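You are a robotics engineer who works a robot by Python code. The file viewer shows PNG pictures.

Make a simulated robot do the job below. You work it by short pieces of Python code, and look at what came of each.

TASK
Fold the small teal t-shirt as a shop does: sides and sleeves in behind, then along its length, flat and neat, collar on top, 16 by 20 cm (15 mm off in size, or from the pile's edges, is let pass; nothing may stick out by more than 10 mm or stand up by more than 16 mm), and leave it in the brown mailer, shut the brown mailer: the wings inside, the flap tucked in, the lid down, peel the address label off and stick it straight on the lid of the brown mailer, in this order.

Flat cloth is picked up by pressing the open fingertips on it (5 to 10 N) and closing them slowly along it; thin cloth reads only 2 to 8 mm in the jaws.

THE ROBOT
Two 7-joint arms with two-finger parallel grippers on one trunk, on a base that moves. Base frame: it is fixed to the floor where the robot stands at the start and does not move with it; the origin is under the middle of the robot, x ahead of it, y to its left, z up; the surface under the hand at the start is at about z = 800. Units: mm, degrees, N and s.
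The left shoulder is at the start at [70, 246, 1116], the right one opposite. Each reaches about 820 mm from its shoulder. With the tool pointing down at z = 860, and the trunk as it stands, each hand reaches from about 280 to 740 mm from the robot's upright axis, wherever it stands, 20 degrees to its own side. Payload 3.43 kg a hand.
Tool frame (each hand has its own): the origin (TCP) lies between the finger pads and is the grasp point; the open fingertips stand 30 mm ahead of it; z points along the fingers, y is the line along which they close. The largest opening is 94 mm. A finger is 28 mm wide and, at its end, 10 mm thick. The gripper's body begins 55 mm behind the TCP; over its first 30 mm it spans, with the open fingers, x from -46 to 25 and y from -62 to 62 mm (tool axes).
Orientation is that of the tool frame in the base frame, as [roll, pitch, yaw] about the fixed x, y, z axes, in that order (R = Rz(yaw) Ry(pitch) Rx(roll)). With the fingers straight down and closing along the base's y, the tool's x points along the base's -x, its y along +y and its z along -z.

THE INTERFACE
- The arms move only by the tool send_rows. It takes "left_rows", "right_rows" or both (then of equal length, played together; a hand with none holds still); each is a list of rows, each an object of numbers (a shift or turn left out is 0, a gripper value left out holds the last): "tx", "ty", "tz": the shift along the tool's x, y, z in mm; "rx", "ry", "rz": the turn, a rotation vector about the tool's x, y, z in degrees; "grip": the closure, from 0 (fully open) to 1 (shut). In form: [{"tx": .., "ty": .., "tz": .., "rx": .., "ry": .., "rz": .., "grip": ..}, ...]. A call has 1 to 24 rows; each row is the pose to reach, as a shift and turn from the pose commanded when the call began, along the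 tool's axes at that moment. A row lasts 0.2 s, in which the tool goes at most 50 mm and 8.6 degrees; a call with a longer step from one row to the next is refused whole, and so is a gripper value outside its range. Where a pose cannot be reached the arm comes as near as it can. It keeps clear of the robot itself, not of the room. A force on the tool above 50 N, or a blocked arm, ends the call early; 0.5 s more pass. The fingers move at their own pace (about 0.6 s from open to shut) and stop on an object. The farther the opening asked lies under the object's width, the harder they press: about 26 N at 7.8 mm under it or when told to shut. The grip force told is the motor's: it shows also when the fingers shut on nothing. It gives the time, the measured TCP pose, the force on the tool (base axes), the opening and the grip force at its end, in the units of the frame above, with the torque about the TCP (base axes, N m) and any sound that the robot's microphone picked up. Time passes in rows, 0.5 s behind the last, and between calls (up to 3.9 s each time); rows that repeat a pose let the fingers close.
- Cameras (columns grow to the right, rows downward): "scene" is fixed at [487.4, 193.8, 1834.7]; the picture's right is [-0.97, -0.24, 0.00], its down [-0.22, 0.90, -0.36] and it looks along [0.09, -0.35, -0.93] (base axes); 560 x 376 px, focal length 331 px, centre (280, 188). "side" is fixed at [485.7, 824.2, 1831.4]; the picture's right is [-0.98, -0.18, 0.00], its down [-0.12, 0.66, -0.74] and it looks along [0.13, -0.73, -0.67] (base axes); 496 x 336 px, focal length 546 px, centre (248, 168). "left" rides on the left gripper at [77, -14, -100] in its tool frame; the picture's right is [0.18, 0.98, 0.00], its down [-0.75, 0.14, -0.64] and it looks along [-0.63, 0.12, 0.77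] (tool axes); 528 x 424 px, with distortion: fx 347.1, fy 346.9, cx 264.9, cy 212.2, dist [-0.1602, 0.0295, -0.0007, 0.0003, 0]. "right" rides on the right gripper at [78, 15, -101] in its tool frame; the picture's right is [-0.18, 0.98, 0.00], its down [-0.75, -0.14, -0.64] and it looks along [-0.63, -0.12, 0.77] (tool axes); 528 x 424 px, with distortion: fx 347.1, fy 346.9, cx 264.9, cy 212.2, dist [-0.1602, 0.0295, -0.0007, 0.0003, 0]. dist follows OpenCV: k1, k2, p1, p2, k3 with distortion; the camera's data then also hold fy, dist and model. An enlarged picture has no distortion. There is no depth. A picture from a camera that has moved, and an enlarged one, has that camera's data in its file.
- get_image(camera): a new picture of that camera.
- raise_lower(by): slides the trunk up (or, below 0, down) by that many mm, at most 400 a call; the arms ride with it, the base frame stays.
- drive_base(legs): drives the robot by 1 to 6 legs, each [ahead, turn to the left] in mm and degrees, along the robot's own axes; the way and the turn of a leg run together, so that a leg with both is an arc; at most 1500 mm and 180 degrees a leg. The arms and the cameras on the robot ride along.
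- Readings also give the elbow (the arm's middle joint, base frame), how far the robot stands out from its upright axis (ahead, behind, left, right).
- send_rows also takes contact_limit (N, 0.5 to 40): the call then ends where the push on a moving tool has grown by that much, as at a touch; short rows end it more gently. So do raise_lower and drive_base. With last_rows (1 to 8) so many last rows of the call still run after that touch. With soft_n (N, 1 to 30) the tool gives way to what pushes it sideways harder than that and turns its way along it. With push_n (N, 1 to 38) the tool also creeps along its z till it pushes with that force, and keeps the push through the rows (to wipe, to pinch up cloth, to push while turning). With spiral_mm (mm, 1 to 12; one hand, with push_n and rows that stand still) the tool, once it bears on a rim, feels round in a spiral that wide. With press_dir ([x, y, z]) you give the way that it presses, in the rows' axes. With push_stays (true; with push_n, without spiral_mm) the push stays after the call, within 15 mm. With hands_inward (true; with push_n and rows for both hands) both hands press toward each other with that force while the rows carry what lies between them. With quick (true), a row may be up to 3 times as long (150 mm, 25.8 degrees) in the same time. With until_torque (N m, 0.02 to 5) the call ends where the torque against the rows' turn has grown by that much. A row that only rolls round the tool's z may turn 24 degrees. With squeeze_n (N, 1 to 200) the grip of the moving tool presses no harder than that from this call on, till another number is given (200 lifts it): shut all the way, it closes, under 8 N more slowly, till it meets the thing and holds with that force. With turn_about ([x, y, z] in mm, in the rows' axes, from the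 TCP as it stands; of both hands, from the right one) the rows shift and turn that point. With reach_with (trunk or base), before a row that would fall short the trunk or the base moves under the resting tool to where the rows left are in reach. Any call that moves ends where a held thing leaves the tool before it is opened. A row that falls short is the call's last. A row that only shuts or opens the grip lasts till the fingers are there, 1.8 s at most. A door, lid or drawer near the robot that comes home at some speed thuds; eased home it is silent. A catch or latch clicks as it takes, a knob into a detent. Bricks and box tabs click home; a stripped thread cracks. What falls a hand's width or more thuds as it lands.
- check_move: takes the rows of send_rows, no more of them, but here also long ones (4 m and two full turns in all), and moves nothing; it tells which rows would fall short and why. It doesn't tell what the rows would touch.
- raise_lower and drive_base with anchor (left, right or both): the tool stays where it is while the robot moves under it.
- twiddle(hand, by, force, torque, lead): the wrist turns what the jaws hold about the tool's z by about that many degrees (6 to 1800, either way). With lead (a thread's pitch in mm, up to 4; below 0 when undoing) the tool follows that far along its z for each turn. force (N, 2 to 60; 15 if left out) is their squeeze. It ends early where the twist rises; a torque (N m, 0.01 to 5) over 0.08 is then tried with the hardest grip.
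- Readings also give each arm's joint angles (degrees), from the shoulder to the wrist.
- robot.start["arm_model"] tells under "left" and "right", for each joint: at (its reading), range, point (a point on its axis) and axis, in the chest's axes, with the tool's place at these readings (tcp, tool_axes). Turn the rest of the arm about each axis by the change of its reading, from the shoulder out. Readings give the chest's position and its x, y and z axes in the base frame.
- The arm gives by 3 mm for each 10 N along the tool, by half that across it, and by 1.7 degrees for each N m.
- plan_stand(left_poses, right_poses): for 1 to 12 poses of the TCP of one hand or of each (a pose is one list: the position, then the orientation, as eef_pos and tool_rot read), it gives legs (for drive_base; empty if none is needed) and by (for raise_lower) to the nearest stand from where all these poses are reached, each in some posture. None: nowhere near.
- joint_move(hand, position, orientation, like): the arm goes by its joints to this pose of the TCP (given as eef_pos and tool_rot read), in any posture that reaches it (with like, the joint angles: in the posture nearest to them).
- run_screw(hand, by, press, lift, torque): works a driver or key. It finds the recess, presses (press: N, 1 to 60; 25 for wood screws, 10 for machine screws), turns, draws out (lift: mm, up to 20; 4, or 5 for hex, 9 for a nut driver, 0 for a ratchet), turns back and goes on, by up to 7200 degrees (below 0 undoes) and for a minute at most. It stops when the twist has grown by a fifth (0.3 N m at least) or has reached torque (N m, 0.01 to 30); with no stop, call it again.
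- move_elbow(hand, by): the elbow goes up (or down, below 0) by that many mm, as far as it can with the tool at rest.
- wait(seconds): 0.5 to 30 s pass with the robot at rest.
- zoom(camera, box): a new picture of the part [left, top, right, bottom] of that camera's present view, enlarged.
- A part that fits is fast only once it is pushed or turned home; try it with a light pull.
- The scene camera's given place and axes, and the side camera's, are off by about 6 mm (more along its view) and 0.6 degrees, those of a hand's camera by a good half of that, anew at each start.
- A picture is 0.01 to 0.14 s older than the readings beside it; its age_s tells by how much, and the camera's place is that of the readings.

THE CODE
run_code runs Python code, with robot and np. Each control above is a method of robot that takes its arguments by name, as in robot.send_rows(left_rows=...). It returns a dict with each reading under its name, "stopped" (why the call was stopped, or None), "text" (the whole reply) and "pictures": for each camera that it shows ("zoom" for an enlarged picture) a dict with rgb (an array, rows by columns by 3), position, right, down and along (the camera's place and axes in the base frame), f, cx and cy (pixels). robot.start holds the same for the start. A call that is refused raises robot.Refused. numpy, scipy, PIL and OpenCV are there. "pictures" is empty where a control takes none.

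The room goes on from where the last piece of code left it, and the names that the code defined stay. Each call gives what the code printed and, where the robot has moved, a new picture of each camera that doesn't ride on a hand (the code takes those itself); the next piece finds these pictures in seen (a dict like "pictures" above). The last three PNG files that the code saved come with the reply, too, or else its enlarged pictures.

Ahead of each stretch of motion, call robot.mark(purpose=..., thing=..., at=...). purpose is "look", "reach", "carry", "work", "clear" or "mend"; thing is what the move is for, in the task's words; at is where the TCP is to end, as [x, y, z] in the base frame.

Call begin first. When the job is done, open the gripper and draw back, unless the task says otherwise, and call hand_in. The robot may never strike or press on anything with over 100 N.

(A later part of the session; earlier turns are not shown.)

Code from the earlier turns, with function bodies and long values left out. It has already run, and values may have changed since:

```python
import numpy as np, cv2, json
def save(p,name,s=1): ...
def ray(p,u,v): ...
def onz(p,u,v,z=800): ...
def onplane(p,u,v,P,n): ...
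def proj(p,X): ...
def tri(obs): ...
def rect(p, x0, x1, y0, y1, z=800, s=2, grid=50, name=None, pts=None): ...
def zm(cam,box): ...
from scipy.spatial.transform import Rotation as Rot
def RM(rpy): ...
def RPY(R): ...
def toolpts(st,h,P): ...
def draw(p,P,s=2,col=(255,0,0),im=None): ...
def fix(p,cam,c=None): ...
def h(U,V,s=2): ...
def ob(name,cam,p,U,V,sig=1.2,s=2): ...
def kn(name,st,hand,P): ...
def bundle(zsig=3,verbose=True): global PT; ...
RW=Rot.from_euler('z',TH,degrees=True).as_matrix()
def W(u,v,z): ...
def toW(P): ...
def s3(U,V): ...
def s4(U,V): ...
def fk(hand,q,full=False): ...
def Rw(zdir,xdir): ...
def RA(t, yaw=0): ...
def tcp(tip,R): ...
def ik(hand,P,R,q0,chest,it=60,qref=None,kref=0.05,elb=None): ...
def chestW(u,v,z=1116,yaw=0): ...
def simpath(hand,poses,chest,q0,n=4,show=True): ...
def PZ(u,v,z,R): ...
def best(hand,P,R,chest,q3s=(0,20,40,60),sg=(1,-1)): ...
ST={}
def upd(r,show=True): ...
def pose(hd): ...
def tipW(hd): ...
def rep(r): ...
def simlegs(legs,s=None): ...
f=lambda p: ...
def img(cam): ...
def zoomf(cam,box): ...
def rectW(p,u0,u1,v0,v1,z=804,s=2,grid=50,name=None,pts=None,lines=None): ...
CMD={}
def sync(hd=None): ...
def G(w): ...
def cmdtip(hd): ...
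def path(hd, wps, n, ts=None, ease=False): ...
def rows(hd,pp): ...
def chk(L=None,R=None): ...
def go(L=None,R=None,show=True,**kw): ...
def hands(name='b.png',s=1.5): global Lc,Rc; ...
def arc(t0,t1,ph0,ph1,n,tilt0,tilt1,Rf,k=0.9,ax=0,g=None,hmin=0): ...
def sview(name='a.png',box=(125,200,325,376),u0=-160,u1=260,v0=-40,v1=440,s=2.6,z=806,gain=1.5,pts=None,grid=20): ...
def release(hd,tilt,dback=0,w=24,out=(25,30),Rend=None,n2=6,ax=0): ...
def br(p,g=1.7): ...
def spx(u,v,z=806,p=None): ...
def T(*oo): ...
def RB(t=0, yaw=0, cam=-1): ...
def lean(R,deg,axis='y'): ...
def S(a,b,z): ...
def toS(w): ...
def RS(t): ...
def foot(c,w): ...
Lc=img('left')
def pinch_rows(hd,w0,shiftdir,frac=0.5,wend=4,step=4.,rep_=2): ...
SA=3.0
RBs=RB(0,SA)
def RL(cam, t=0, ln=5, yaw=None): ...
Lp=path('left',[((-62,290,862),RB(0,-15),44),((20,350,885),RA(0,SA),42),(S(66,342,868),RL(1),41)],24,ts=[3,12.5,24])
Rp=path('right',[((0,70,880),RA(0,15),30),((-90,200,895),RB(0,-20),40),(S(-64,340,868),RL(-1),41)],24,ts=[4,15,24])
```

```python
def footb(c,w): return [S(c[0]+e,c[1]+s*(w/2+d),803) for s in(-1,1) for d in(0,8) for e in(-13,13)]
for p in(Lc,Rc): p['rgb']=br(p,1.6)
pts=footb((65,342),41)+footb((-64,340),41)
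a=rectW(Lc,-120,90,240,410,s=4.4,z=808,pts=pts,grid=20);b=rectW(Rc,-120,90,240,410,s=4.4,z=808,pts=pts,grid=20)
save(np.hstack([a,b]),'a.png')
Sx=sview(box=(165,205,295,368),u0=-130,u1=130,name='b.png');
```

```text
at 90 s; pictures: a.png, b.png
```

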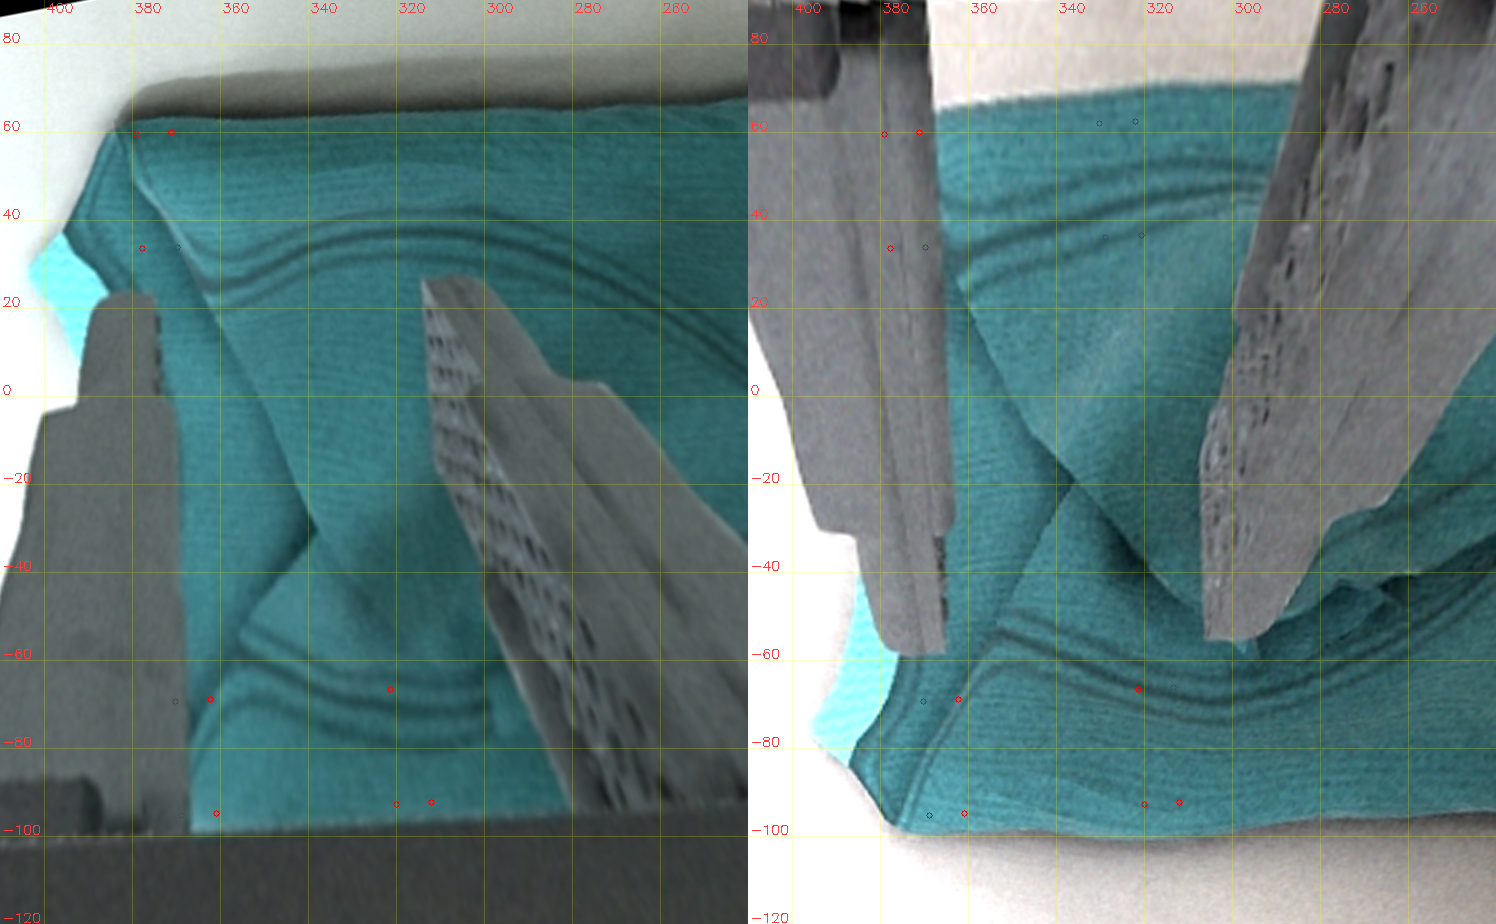

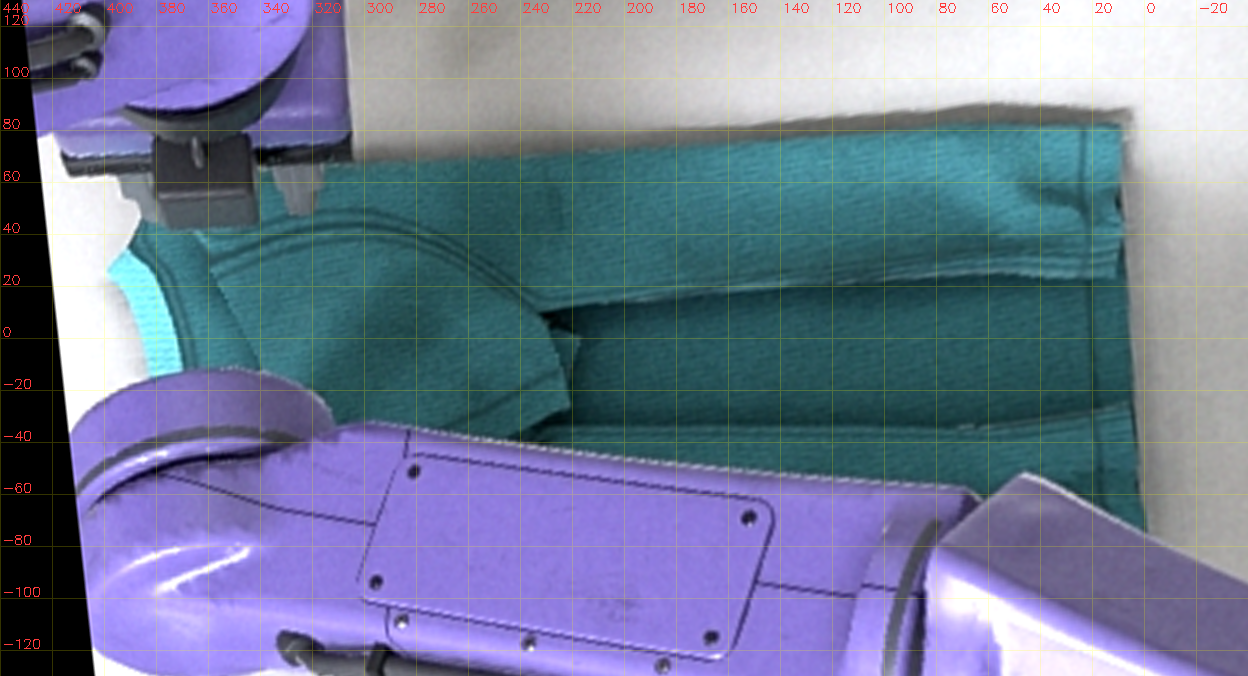

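```python
eB=S(0,1,0)-S(0,0,0)
Lp=path('left',[(S(63,342,830),RL(1,0,3),41),(S(63,342,810),RL(1,0,3),41)],6); Lp+=[Lp[-1]]*6
Rp=path('right',[(S(-62,340,830),RL(-1,0,3),41),(S(-62,340,810),RL(-1,0,3),41)],6); Rp+=[Rp[-1]]*6
if chk(Lp,Rp):
    r=go(Lp[:5],Rp[:5]); r=go(Lp[5:],Rp[5:],push_n=8)
    hands('c.png')
    robot.mark(purpose='work',thing='teal t-shirt: pinch the shoulder corners',at=W(*S(63,325,835)).tolist())
    CMD['left']=(CMD['left'][0],RL(1,0,3));CMD['right']=(CMD['right'][0],RL(-1,0,3))
    r=go(pinch_rows('left',41,-eB,wend=8),pinch_rows('right',41,-eB,wend=8),push_n=8)
    hands()
    Sx=sview(box=(165,205,295,368),u0=-130,u1=130);
```

```text
every row is in reach
t 91.4 stopped: None base [180.8, 99.4, -1.4] chest z 1164.4
  extra {"left joints allow a turn about the tool's z of": [80.0, -340.0], "right joints allow a turn about the tool's z of": [40.0, -280.0]}
  left tip [ 45.2 351.  818.4] z [-0.06 -0.   -1.  ] x [ 1.    0.05 -0.06] F [-0.5 -0.3 -0.6] w 41.2 gf 0.0 q [106, 40, 48, 98, -57, -70, -99] elb [-108.  586. 1211.]
  right tip [-78.  342.1 819.3] z [ 0.05  0.01 -1.  ] x [-1.   -0.05 -0.05] F [-0.6 -0.4  0.4] w 39.2 gf 0.1 q [99, -20, 61, 76, -56, -72, 98] elb [-169.   51. 1190.]
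t 92.9 stopped: None base [180.8, 99.4, -1.4] chest z 1164.4
  extra {'left_mean force': [0.39, 1.01, 6.74], 'right_mean force': [0.68, -0.76, 4.54], "left joints allow a turn about the tool's z of": [80.0, -350.0], "right joints allow a turn about the tool's z of": [30.0, -280.0]}
  left tip [ 45.1 349.8 805.1] z [-0.05 -0.01 -1.  ] x [ 1.    0.05 -0.05] F [0.5 0.9 7.6] w 41.0 gf 0.1 q [104, 39, 48, 97, -59, -68, -100] elb [-106.  583. 1205.]
  right tip [-78.2 342.2 804.6] z [ 0.05  0.01 -1.  ] x [-1.   -0.05 -0.05] F [ 0.6 -1.1  7.6] w 39.2 gf 0.1 q [97, -21, 59, 75, -57, -70, 98] elb [-171.   56. 1181.]
t 99.3 stopped: None base [180.8, 99.4, -1.4] chest z 1164.4
  extra {'left_mean force': [-0.94, 1.87, 7.96], 'right_mean force': [-0.07, 1.7, 8.17], "left joints allow a turn about the tool's z of": [80.0, -340.0], "right joints allow a turn about the tool's z of": [50.0, -280.0]}
  left tip [ 45.5 334.2 805.3] z [-0.06 -0.   -1.  ] x [ 1.    0.05 -0.06] F [-0.8  1.7  7.5] w 5.7 gf 15.4 q [104, 36, 48, 95, -58, -68, -98] elb [ -99.  568. 1206.]
  right tip [-77.7 326.6 804.2] z [ 0.05  0.01 -1.  ] x [-1.   -0.05 -0.05] F [0.5 1.8 7. ] w 3.9 gf 26.0 q [98, -18, 59, 78, -58, -68, 97] elb [-167.   42. 1188.]
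at 99 s; pictures: scene, side, c.png, b.png, a.png
```

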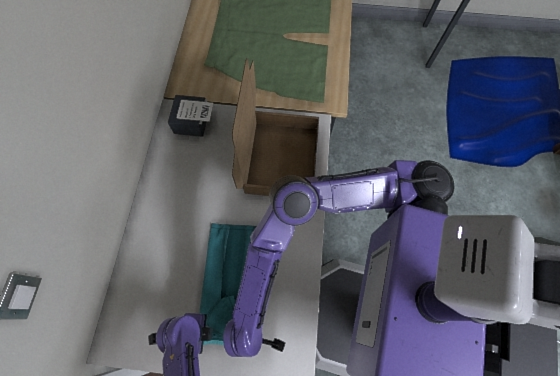

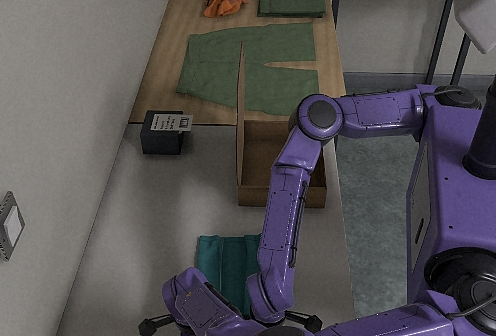

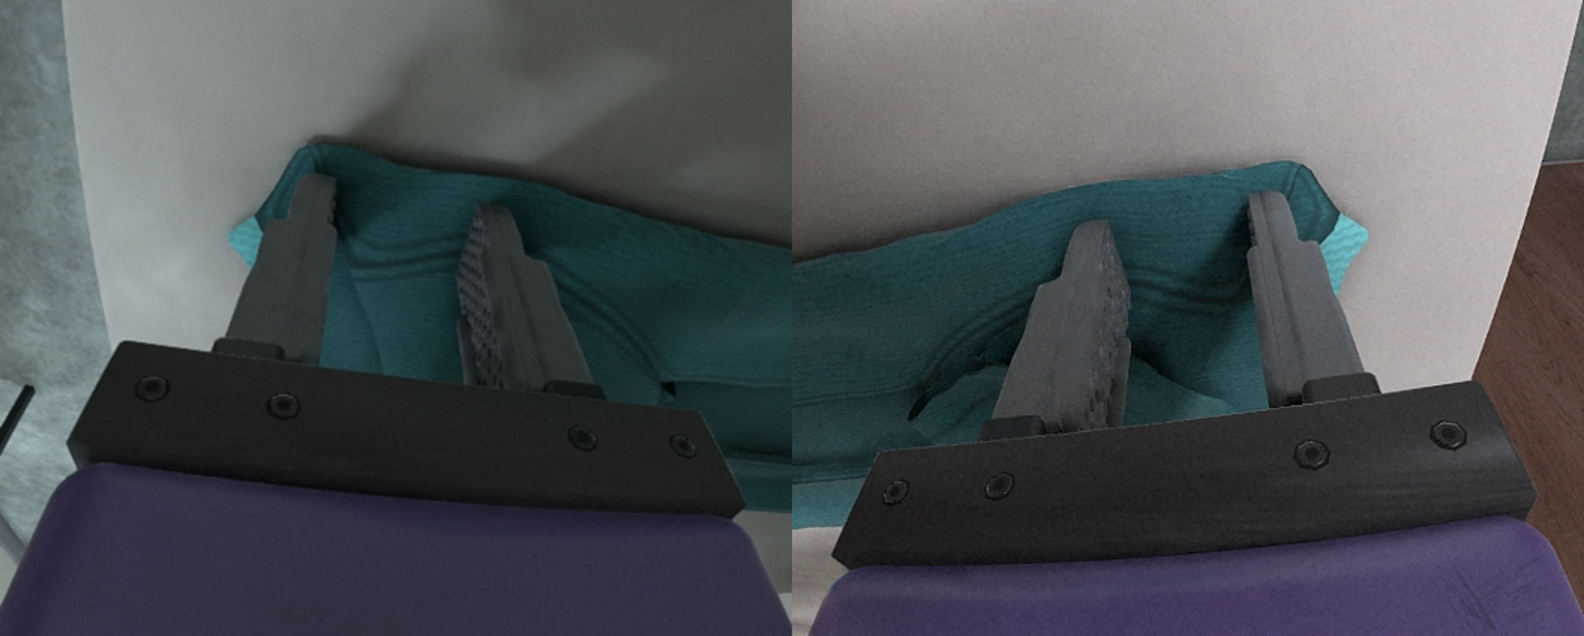

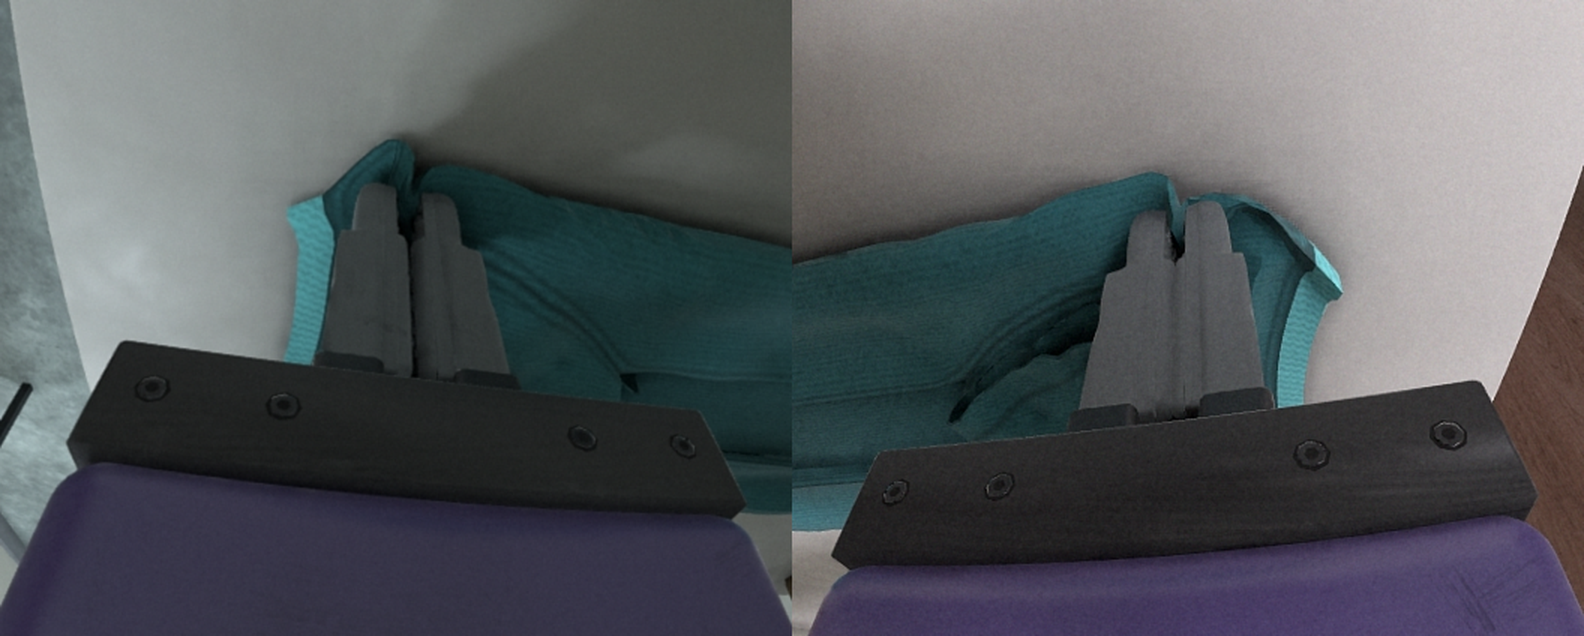

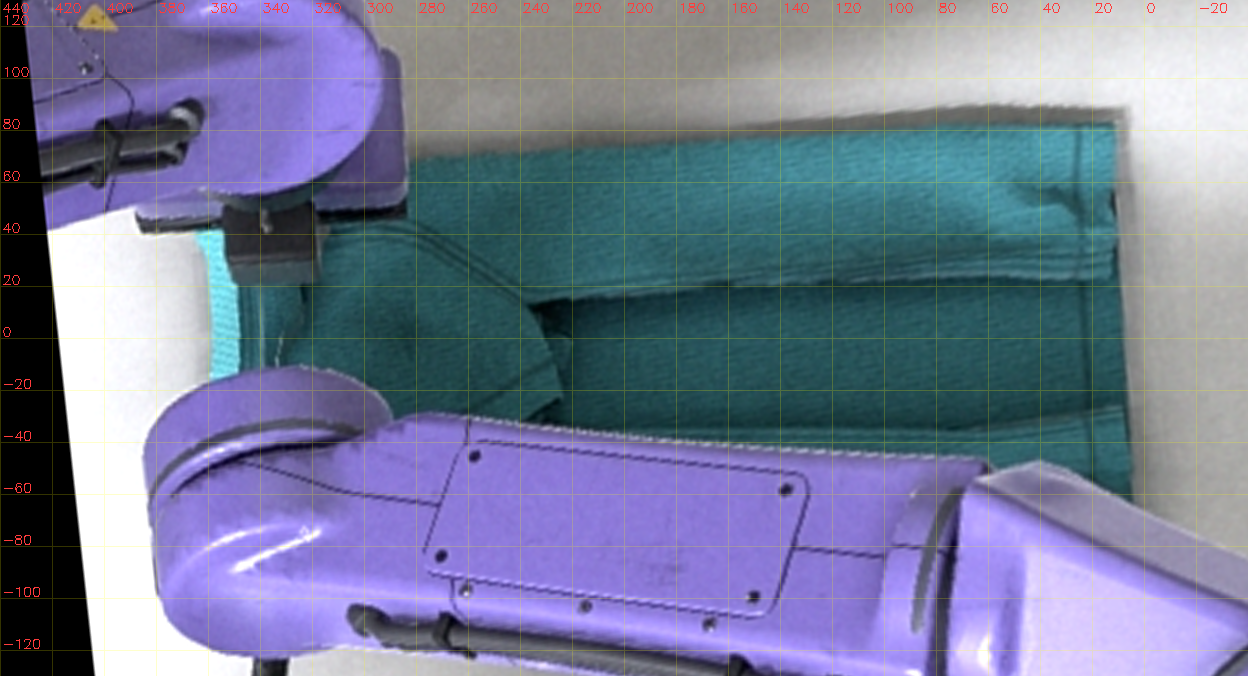

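```python
robot.mark(purpose='work',thing='teal t-shirt: fold the collar half onto the hem half',at=W(*S(63,70,858)).tolist())
tl=toS(tipW('left'));tr=toS(tipW('right'));print(tl,tr)
def arcS(t0,t1,ph0,ph1,n,f,k):
    return [(S(*p),R,g) for p,R,g in arc(t0,t1,ph0,ph1,n,0,1,f,k=k,ax=1)]
LA=(tl,(tl[0],86,832));RAa=(tr,(tr[0],86,832))
fl=lambda s:RL(1,32*s,3);fr=lambda s:RL(-1,32*s,3)
Lp=arcS(*LA,0,90,14,fl,1.04);Rp=arcS(*RAa,0,90,14,fr,1.04)
if chk(Lp,Rp): r=go(Lp,Rp)
hands()
save(np.hstack([br(zm('scene',[160,205,300,368]),1.5)[:336],br(zm('side',[170,215,320,336]),1.5)]),'a.png',1.5)
```

```text
[ 61.62779948 326.37958634 805.3468227 ] [-61.73934621 325.27288952 804.2422547 ]
every row is in reach
t 102.6 stopped: None base [180.8, 99.4, -1.4] chest z 1165.6
  extra {"left joints allow a turn about the tool's z of": [130.0, -160.0], "right joints allow a turn about the tool's z of": [150.0, -280.0]}
  left tip [ 51.3 214.5 929.1] z [-0.07  0.27 -0.96] x [ 1.    0.06 -0.05] F [-0.8  0.4 -0.3] w 5.0 gf 26.0 q [114, 6, 52, 76, -29, -97, -83] elb [ -96.  422. 1265.]
  right tip [-70.8 207.2 928.1] z [ 0.03  0.27 -0.96] x [-1.   -0.03 -0.05] F [ 0.1 -0.3 -0.2] w 3.8 gf 25.8 q [110, 21, 66, 110, -56, -62, 86] elb [-199. -145. 1253.]
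at 103 s; pictures: scene, side, b.png, a.png
```

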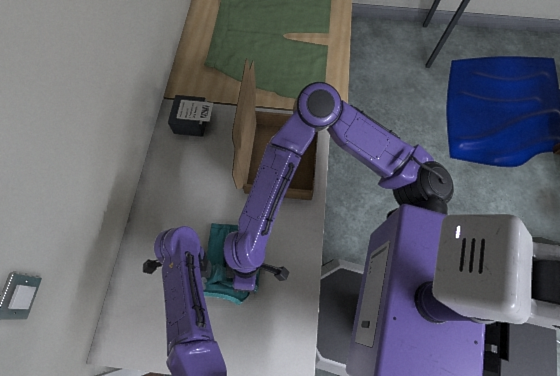

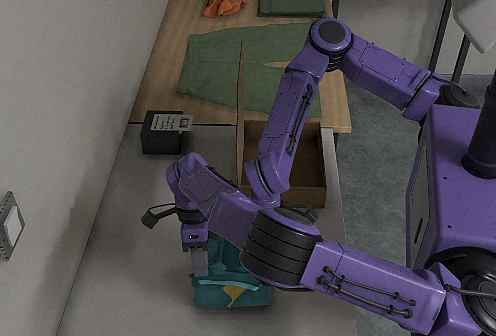

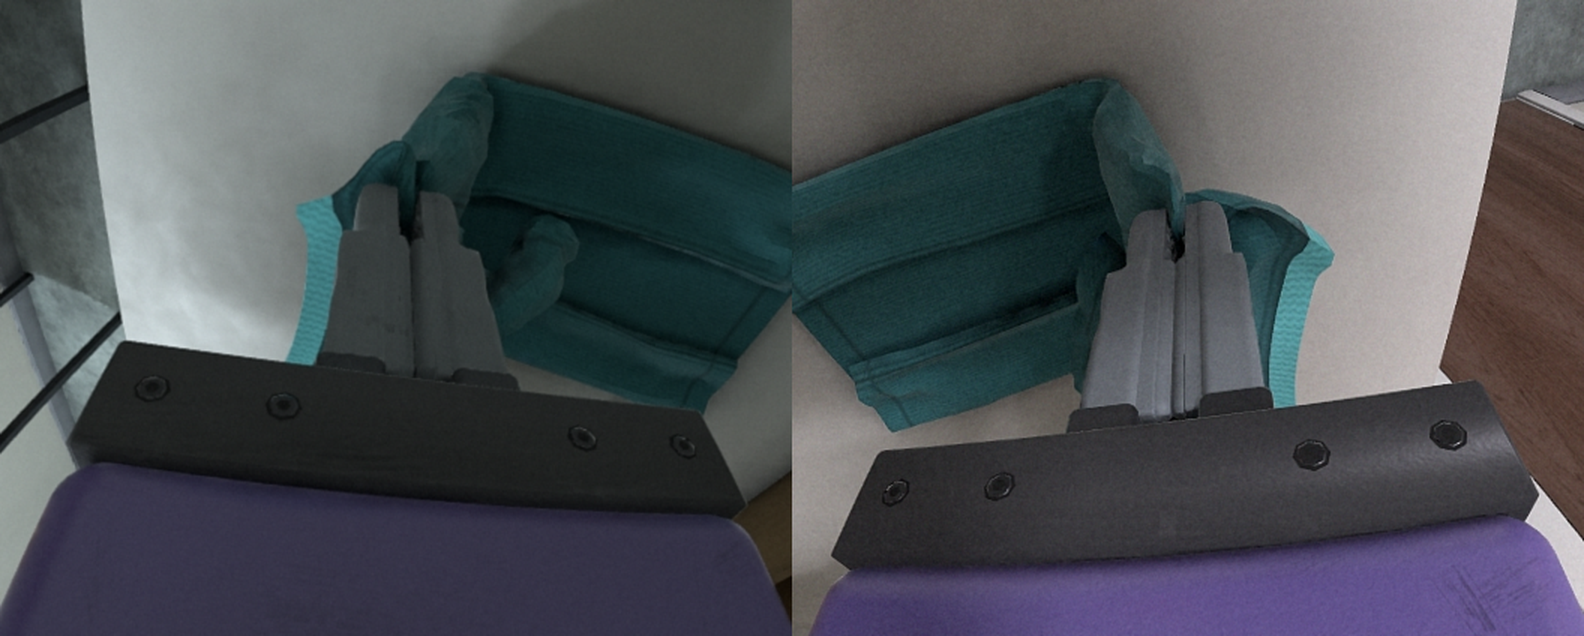

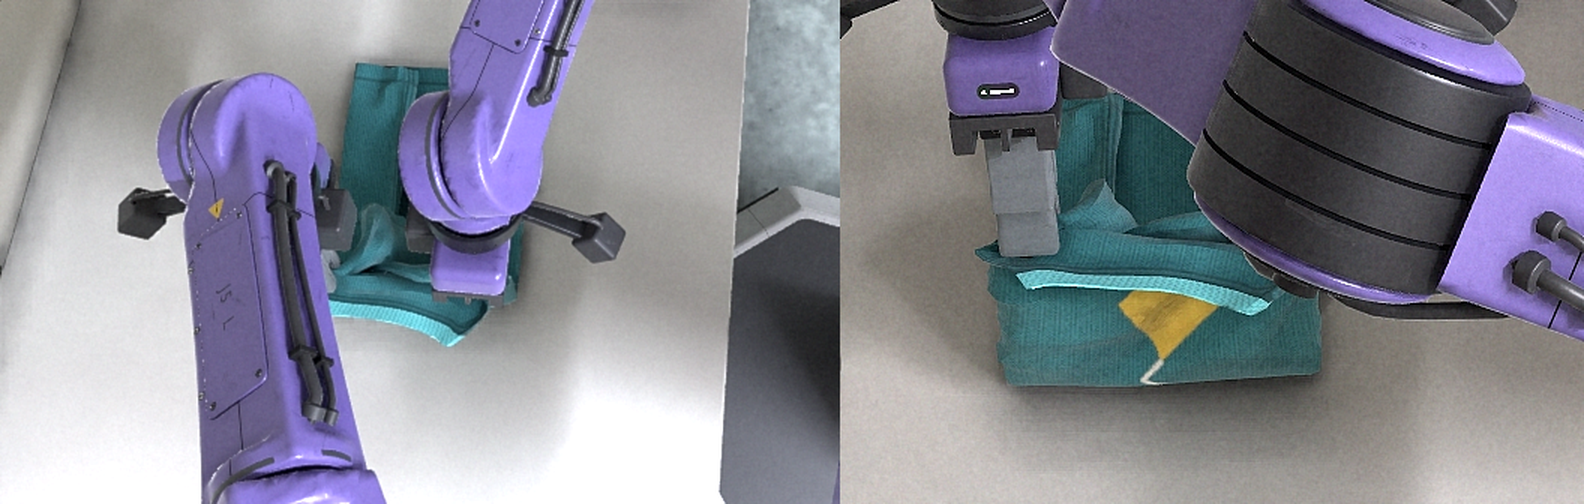

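```python
za=zoomf('left',[250,30,470,280]);zb=zoomf('scene',[195,240,255,300]);zc=zoomf('right',[80,30,300,280]);zd=zoomf('side',[190,235,260,310])
save(br(za,2.6),'a.png',2);save(np.hstack([br(zb,1.7)[:336,80:480],br(zd,1.7)[:,60:440]]),'b.png',2);save(br(zc,2.4),'c.png',2)
```

```text
at 104 s; pictures: a.png, b.png, c.png
```

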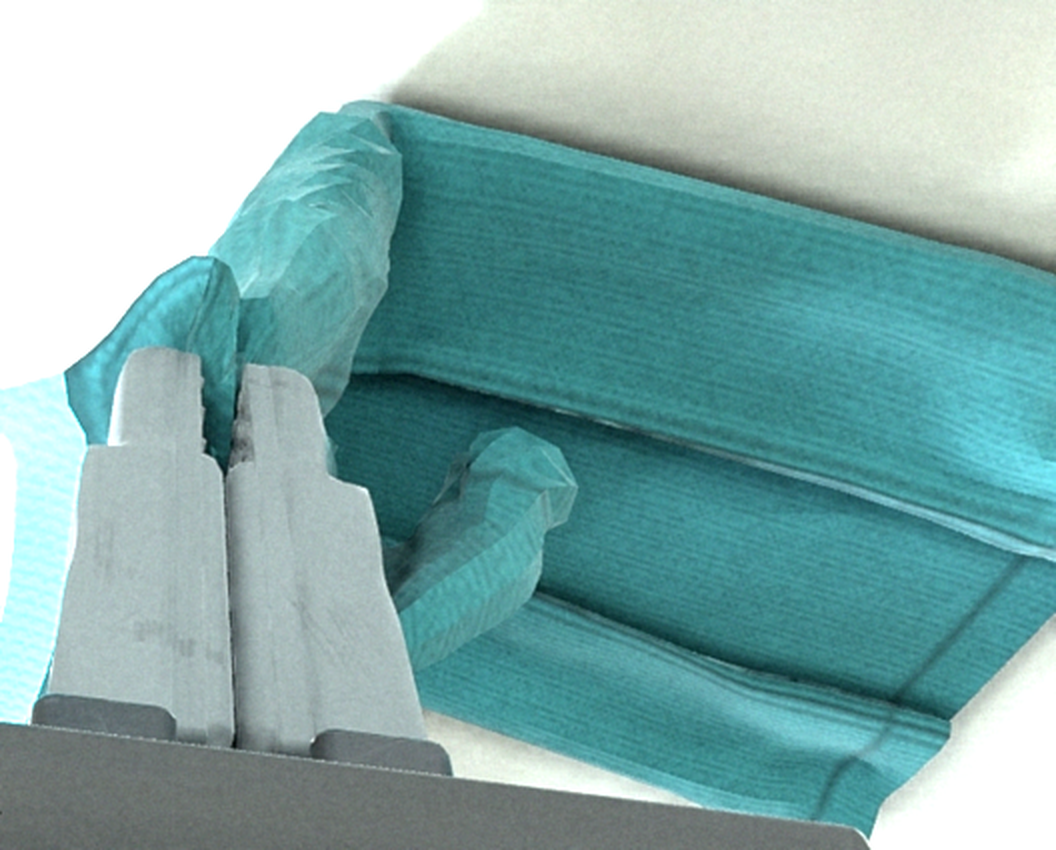

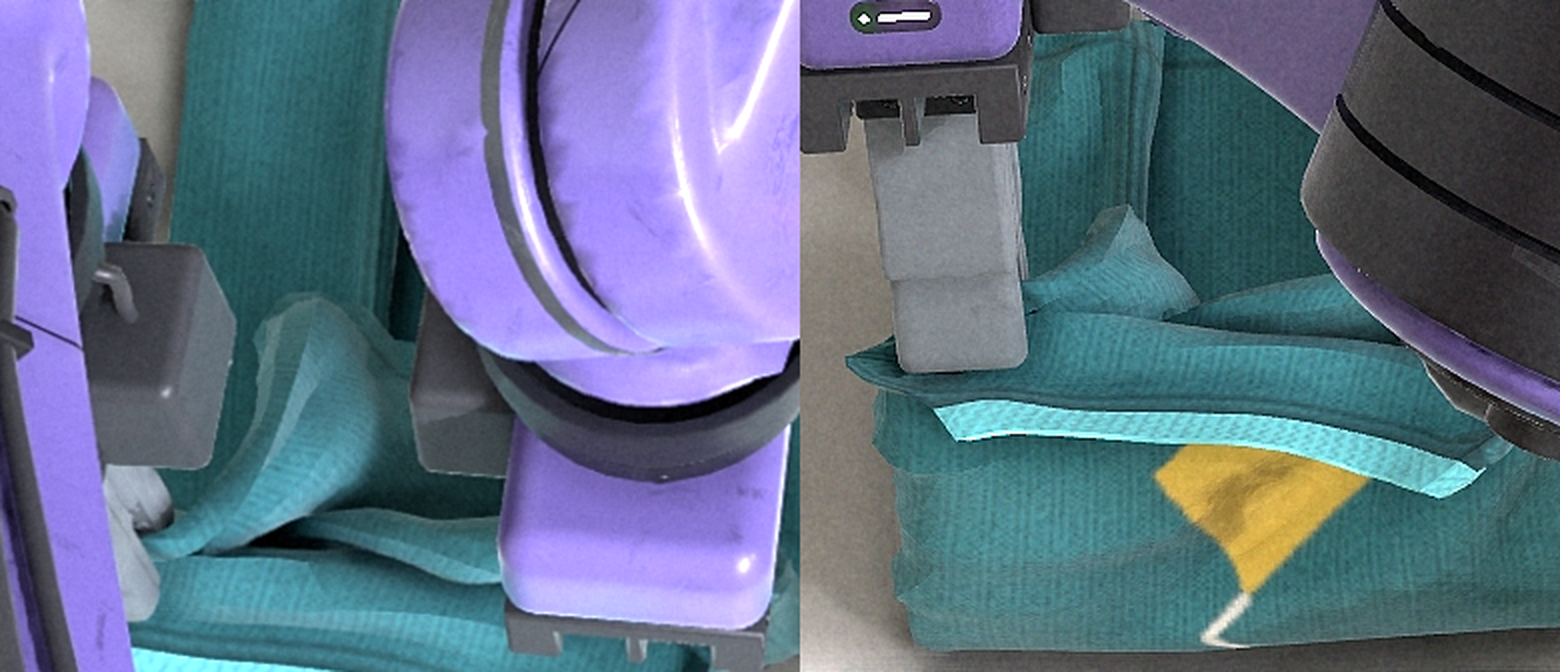

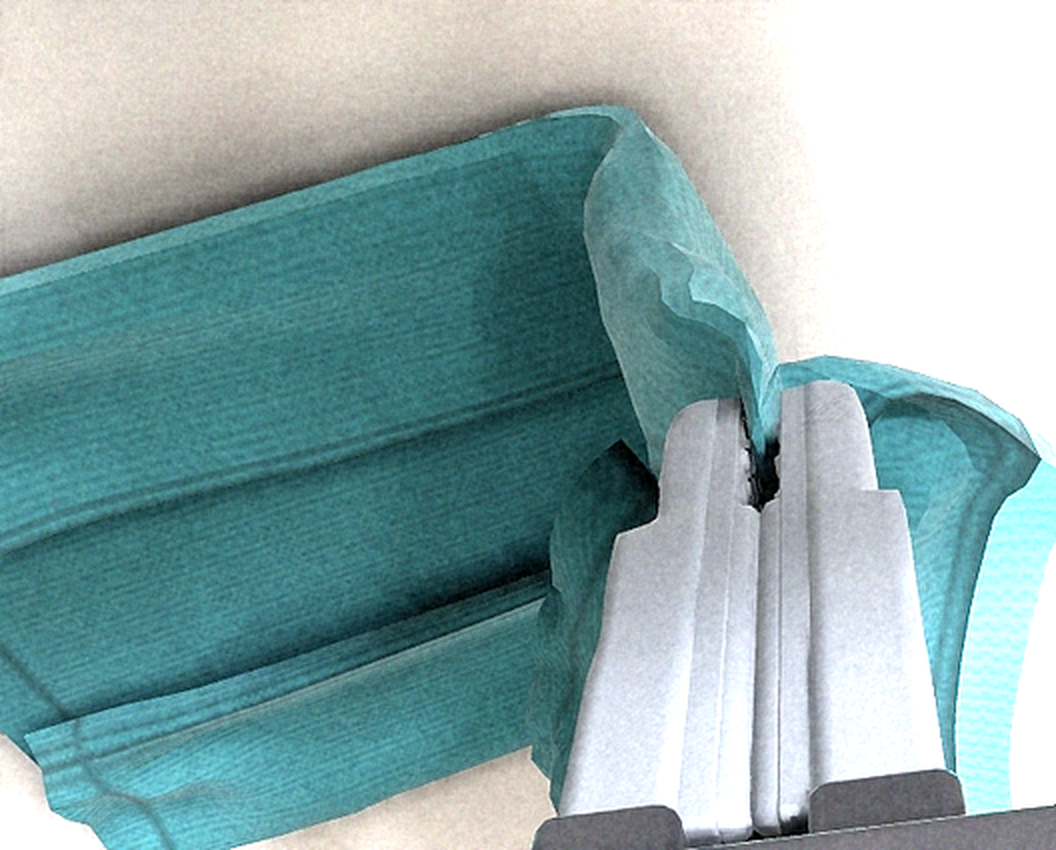

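```python
X=T((za,*h(572,490)),(zb,*h(258+160,345)));print(toS(X))
X=T((za,*h(520,430)),(zd,*h(1130-800+120,205)));print(toS(X))
X=T((zb,*h(305+160,293)),(zd,*h(1130-800+120,205)));print(toS(X))
X=T((za,*h(350,103)),(zd,*h(915-800+120,650)));print('far kink',toS(X))
print('hem',toS(toW(onz(za,*h(950,720),810))),toS(toW(onz(zc,*h(25,733),810))),toS(toW(onz(za,*h(1000,655),803))))
Lp=arcS(*LA,90,180,14,fl,1.04);Rp=arcS(*RAa,90,180,14,fr,1.04)
chk(Lp,Rp)
def chestnow(): return (np.array(ST['chest position']),np.array(ST['chest axes']).T)
for yaw,z in[(-25,1166),(-30,1166),(-30,1120)]:
    c=chestW(-477,226,z,yaw);print(yaw,z)
    simpath('left',[(tcp(W(*p),R),R) for p,R,g in Lp[::13]],c,ST['left_joint angles'])
    simpath('right',[(tcp(W(*p),R),R) for p,R,g in Rp[::13]],c,ST['right_joint angles'])
```

```text
[ 35.4 156.1 881.2] [2.5, 2.5]
[ 42.27037854 149.11596098 881.2       ]
[ 30.5 155.6 885.9] [17.7, 17.7]
[ 37.3282928  148.87976489 885.9       ]
[ 20.5 148.9 900. ] [2.1, 2.1]
[ 27.01365857 142.68070684 900.        ]
[ 67.9 219.9 816.2] [0.3, 0.3]
far kink [ 78.0116028  211.11446813 816.2       ]
hem [-31.0714589   13.17647552 810.        ] [ 20.3828324   15.55259233 810.        ] [-11.58906178  11.06533781 803.        ]
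left hand would fall short: row 9, 10, 11, 12, 13, 14 (row 9: the arm would meet the robot's body; short by 8.0 mm and 1.0 degrees; no clear posture reaches the last pose from here; it does with the base 300.0 mm ahead and 0.0 to the left and the trunk moved by -150.0; with reach_with the robot looks for a place from which the rows are in reach)
-25 1166
  left [ 54. 192. 960.] q [122.  25.  43.  93. -32. -93. -76.] err 0 0 elb [ -47.  414. 1292.] wr [  67.  137. 1141.]
  left [ 60.  78. 857.] q [  93.   -9.   42.   42.  -20. -114.  -73.] err 0 0 elb [ -79.  242. 1157.] wr [  76.  -22. 1018.]
  right [-72. 185. 958.] q [104.   4.  73.  95. -51. -67.  74.] err 0 0 elb [-258. -142. 1228.] wr [ -79.  128. 1139.]
  right [-66.  72. 857.] q [ 84.  26.  73.  94. -54. -58.  44.] err 0 0 elb [-315. -232. 1129.] wr [ -71.  -29. 1018.]
-30 1166
  left [ 54. 192. 960.] q [126.  33.  39.  99. -34. -92. -74.] err 0 0 elb [ -34.  416. 1297.] wr [  67.  137. 1141.]
  left [ 60.  78. 857.] q [  98.   -1.   39.   54.  -21. -107.  -72.] err 0 0 elb [ -53.  241. 1183.] wr [  76.  -22. 1018.]
  right [-72. 185. 958.] q [102.  -2.  75.  90. -49. -70.  71.] err 0 0 elb [-275. -131. 1221.] wr [ -79.  128. 1139.]
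  right [-66.  72. 857.] q [ 82.  18.  75.  88. -52. -62.  42.] err 0 0 elb [-329. -218. 1121.] wr [ -71.  -29. 1018.]
-30 1120
  left [ 54. 192. 960.] q [131.  33.  40.  99. -28. -98. -73.] err 0 0 elb [ -45.  425. 1270.] wr [  67.  137. 1141.]
  left [ 60.  78. 857.] q [ 105.    1.   40.   59.  -17. -111.  -70.] err 0 0 elb [ -53.  249. 1171.] wr [  76.  -22. 1018.]
  right [-72. 185. 958.] q [107.  -1.  78.  90. -44. -74.  72.] err 0 0 elb [-282. -132. 1198.] wr [ -79.  128. 1139.]
  right [-66.  72. 857.] q [ 87.  20.  77.  91. -48. -65.  46.] err 0 0 elb [-332. -225. 1099.] wr [ -71.  -29. 1018.]
at 104 s; pictures: scene, side
```

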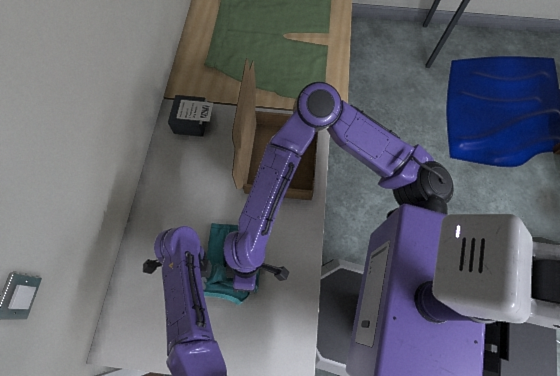

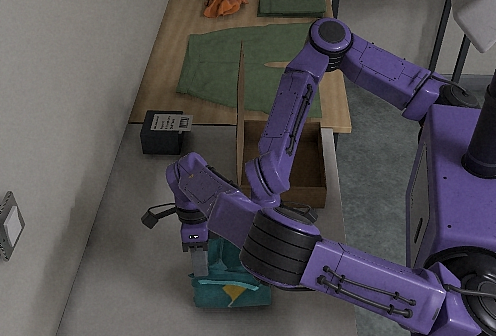

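```python
r=upd(robot.drive_base(legs=[[0,-20]],anchor='both'));sync()
print('robot W',toW(list(ST['robot x, y, heading'][:2])+[0]))
LA=(tl+[0,8,0],(tl[0],96,836));RAa=(tr+[0,8,0],(tr[0],96,836))
LA=((tl[0],316,805),(tl[0],96,836));RAa=((tr[0],316,805),(tr[0],96,836))
Lp=arcS(*LA,90,150,10,fl,1.11);Rp=arcS(*RAa,90,150,10,fr,1.11)
print([toS(p[0]).round() for p in Lp])
if chk(Lp,Rp): r=go(Lp,Rp)
hands()
save(np.hstack([br(zm('scene',[160,205,300,368]),1.5)[:336],br(zm('side',[170,215,320,336]),1.5)]),'a.png',1.5)
```

```text
t 107.4 stopped: None base [181.1, 102.7, -21.1] chest z 1165.6
  left tip [ 51.2 216.4 929.2] z [-0.07  0.27 -0.96] x [ 1.    0.06 -0.05] F [-0.6  1.2  0.3] w 5.0 gf 26.1 q [127, 36, 39, 102, -36, -91, -74] elb [ -35.  437. 1294.]
  right tip [-70.6 208.2 927.8] z [ 0.04  0.27 -0.96] x [-1.   -0.04 -0.05] F [-0.1 -0.8  0. ] w 3.8 gf 25.8 q [103, -4, 74, 89, -50, -70, 73] elb [-269. -117. 1224.]
robot W [-476.5476435   229.59745963    0.        ]
[array([ 62., 195., 928.]), array([ 62., 183., 928.]), array([ 62., 172., 927.]), array([ 62., 161., 924.]), array([ 62., 151., 921.]), array([ 62., 141., 916.]), array([ 62., 132., 910.]), array([ 62., 124., 903.]), array([ 62., 117., 896.]), array([ 62., 111., 887.])]
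every row is in reach
t 110.5 stopped: None base [181.1, 102.7, -21.1] chest z 1164.6
  extra {"left joints allow a turn about the tool's z of": [140.0, -180.0], "right joints allow a turn about the tool's z of": [180.0, -240.0]}
  left tip [ 56.5 118.4 887.1] z [-0.07  0.44 -0.89] x [ 1.    0.08 -0.04] F [-1.   1.6 -0.9] w 4.9 gf 26.1 q [111, 8, 41, 72, -23, -102, -71] elb [ -41.  293. 1246.]
  right tip [-66.7 111.8 887. ] z [ 0.03  0.45 -0.89] x [-1.   -0.03 -0.04] F [-0.7  0.   0.6] w 3.8 gf 26.5 q [93, 16, 74, 93, -50, -64, 54] elb [-313. -204. 1171.]
at 111 s; pictures: scene, side, b.png, a.png
```

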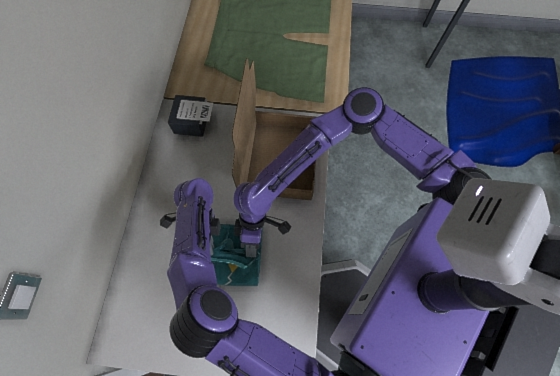

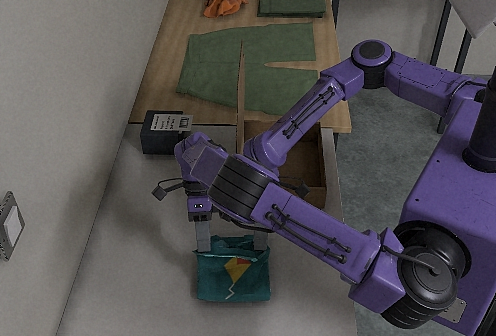

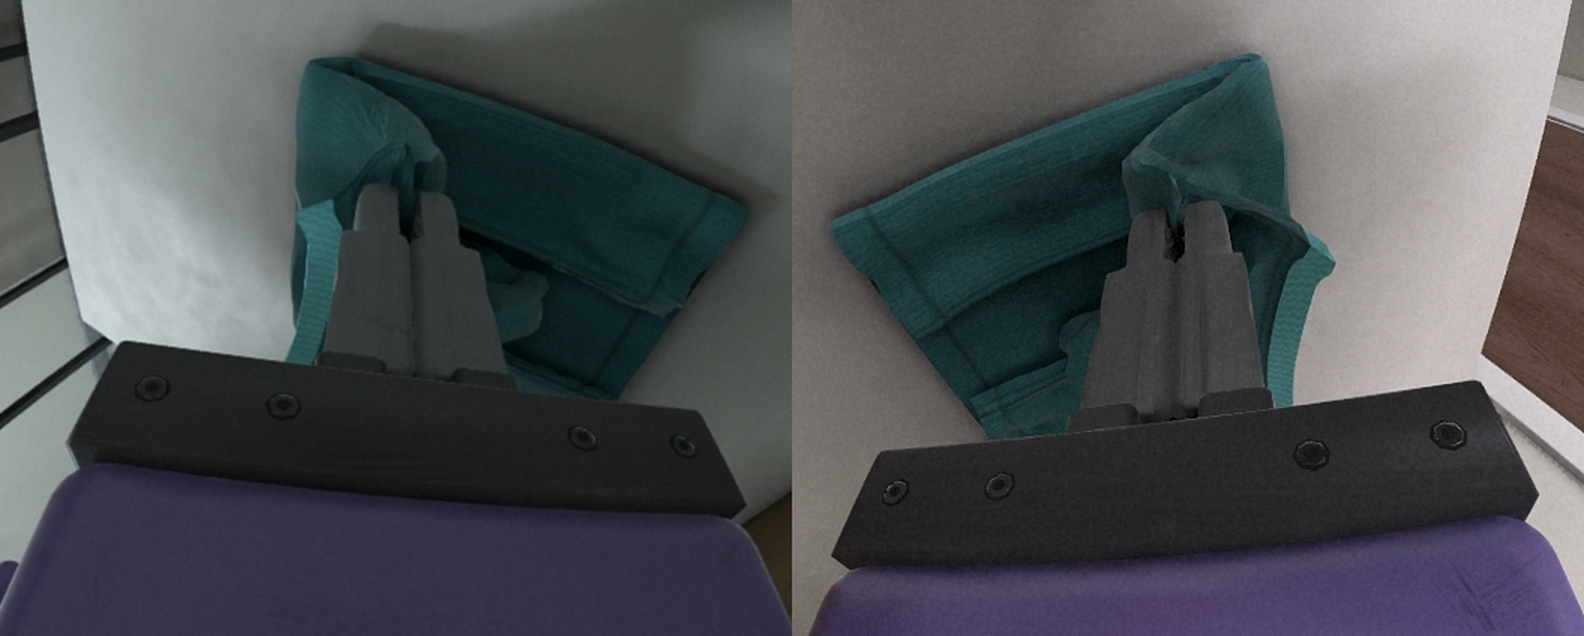

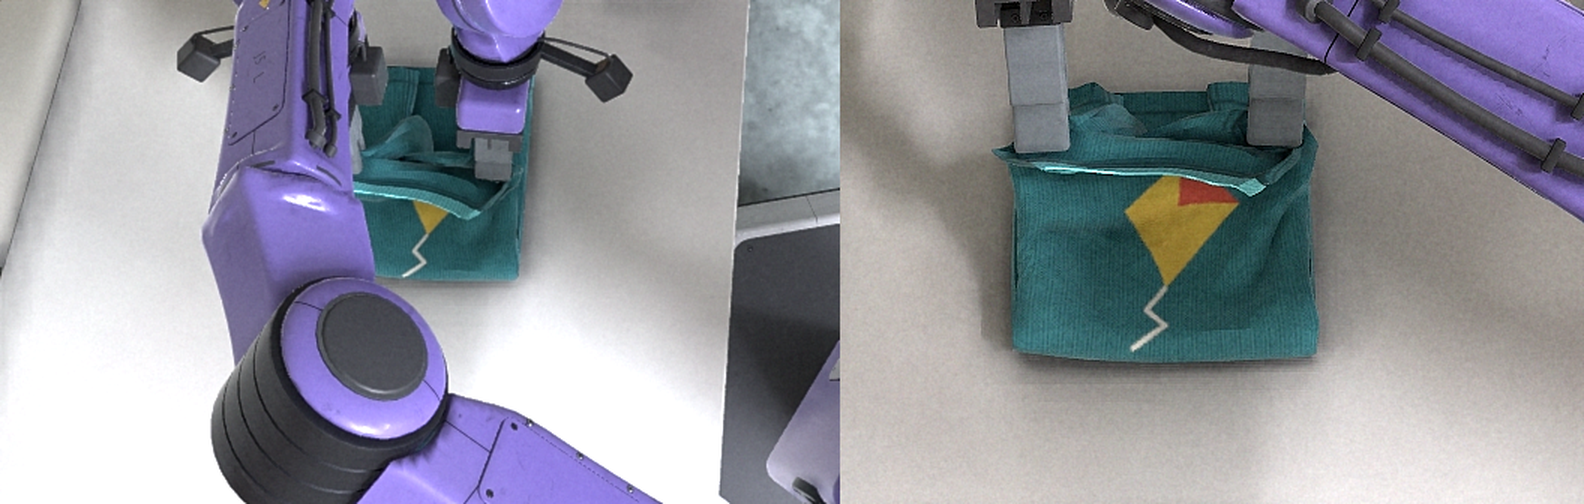

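```python
za=zoomf('left',[180,20,510,285]);zb=zoomf('scene',[195,218,270,292]);zc=zoomf('right',[20,20,380,300]);zd=zoomf('side',[185,225,280,310])
save(br(za,2.4),'a.png',2);save(np.hstack([br(zb,1.7)[:336,80:480],br(zd,1.7)[:,60:440]]),'b.png',2);save(br(zc,2.2),'c.png',2)
```

```text
at 115 s; pictures: a.png, b.png, c.png
```

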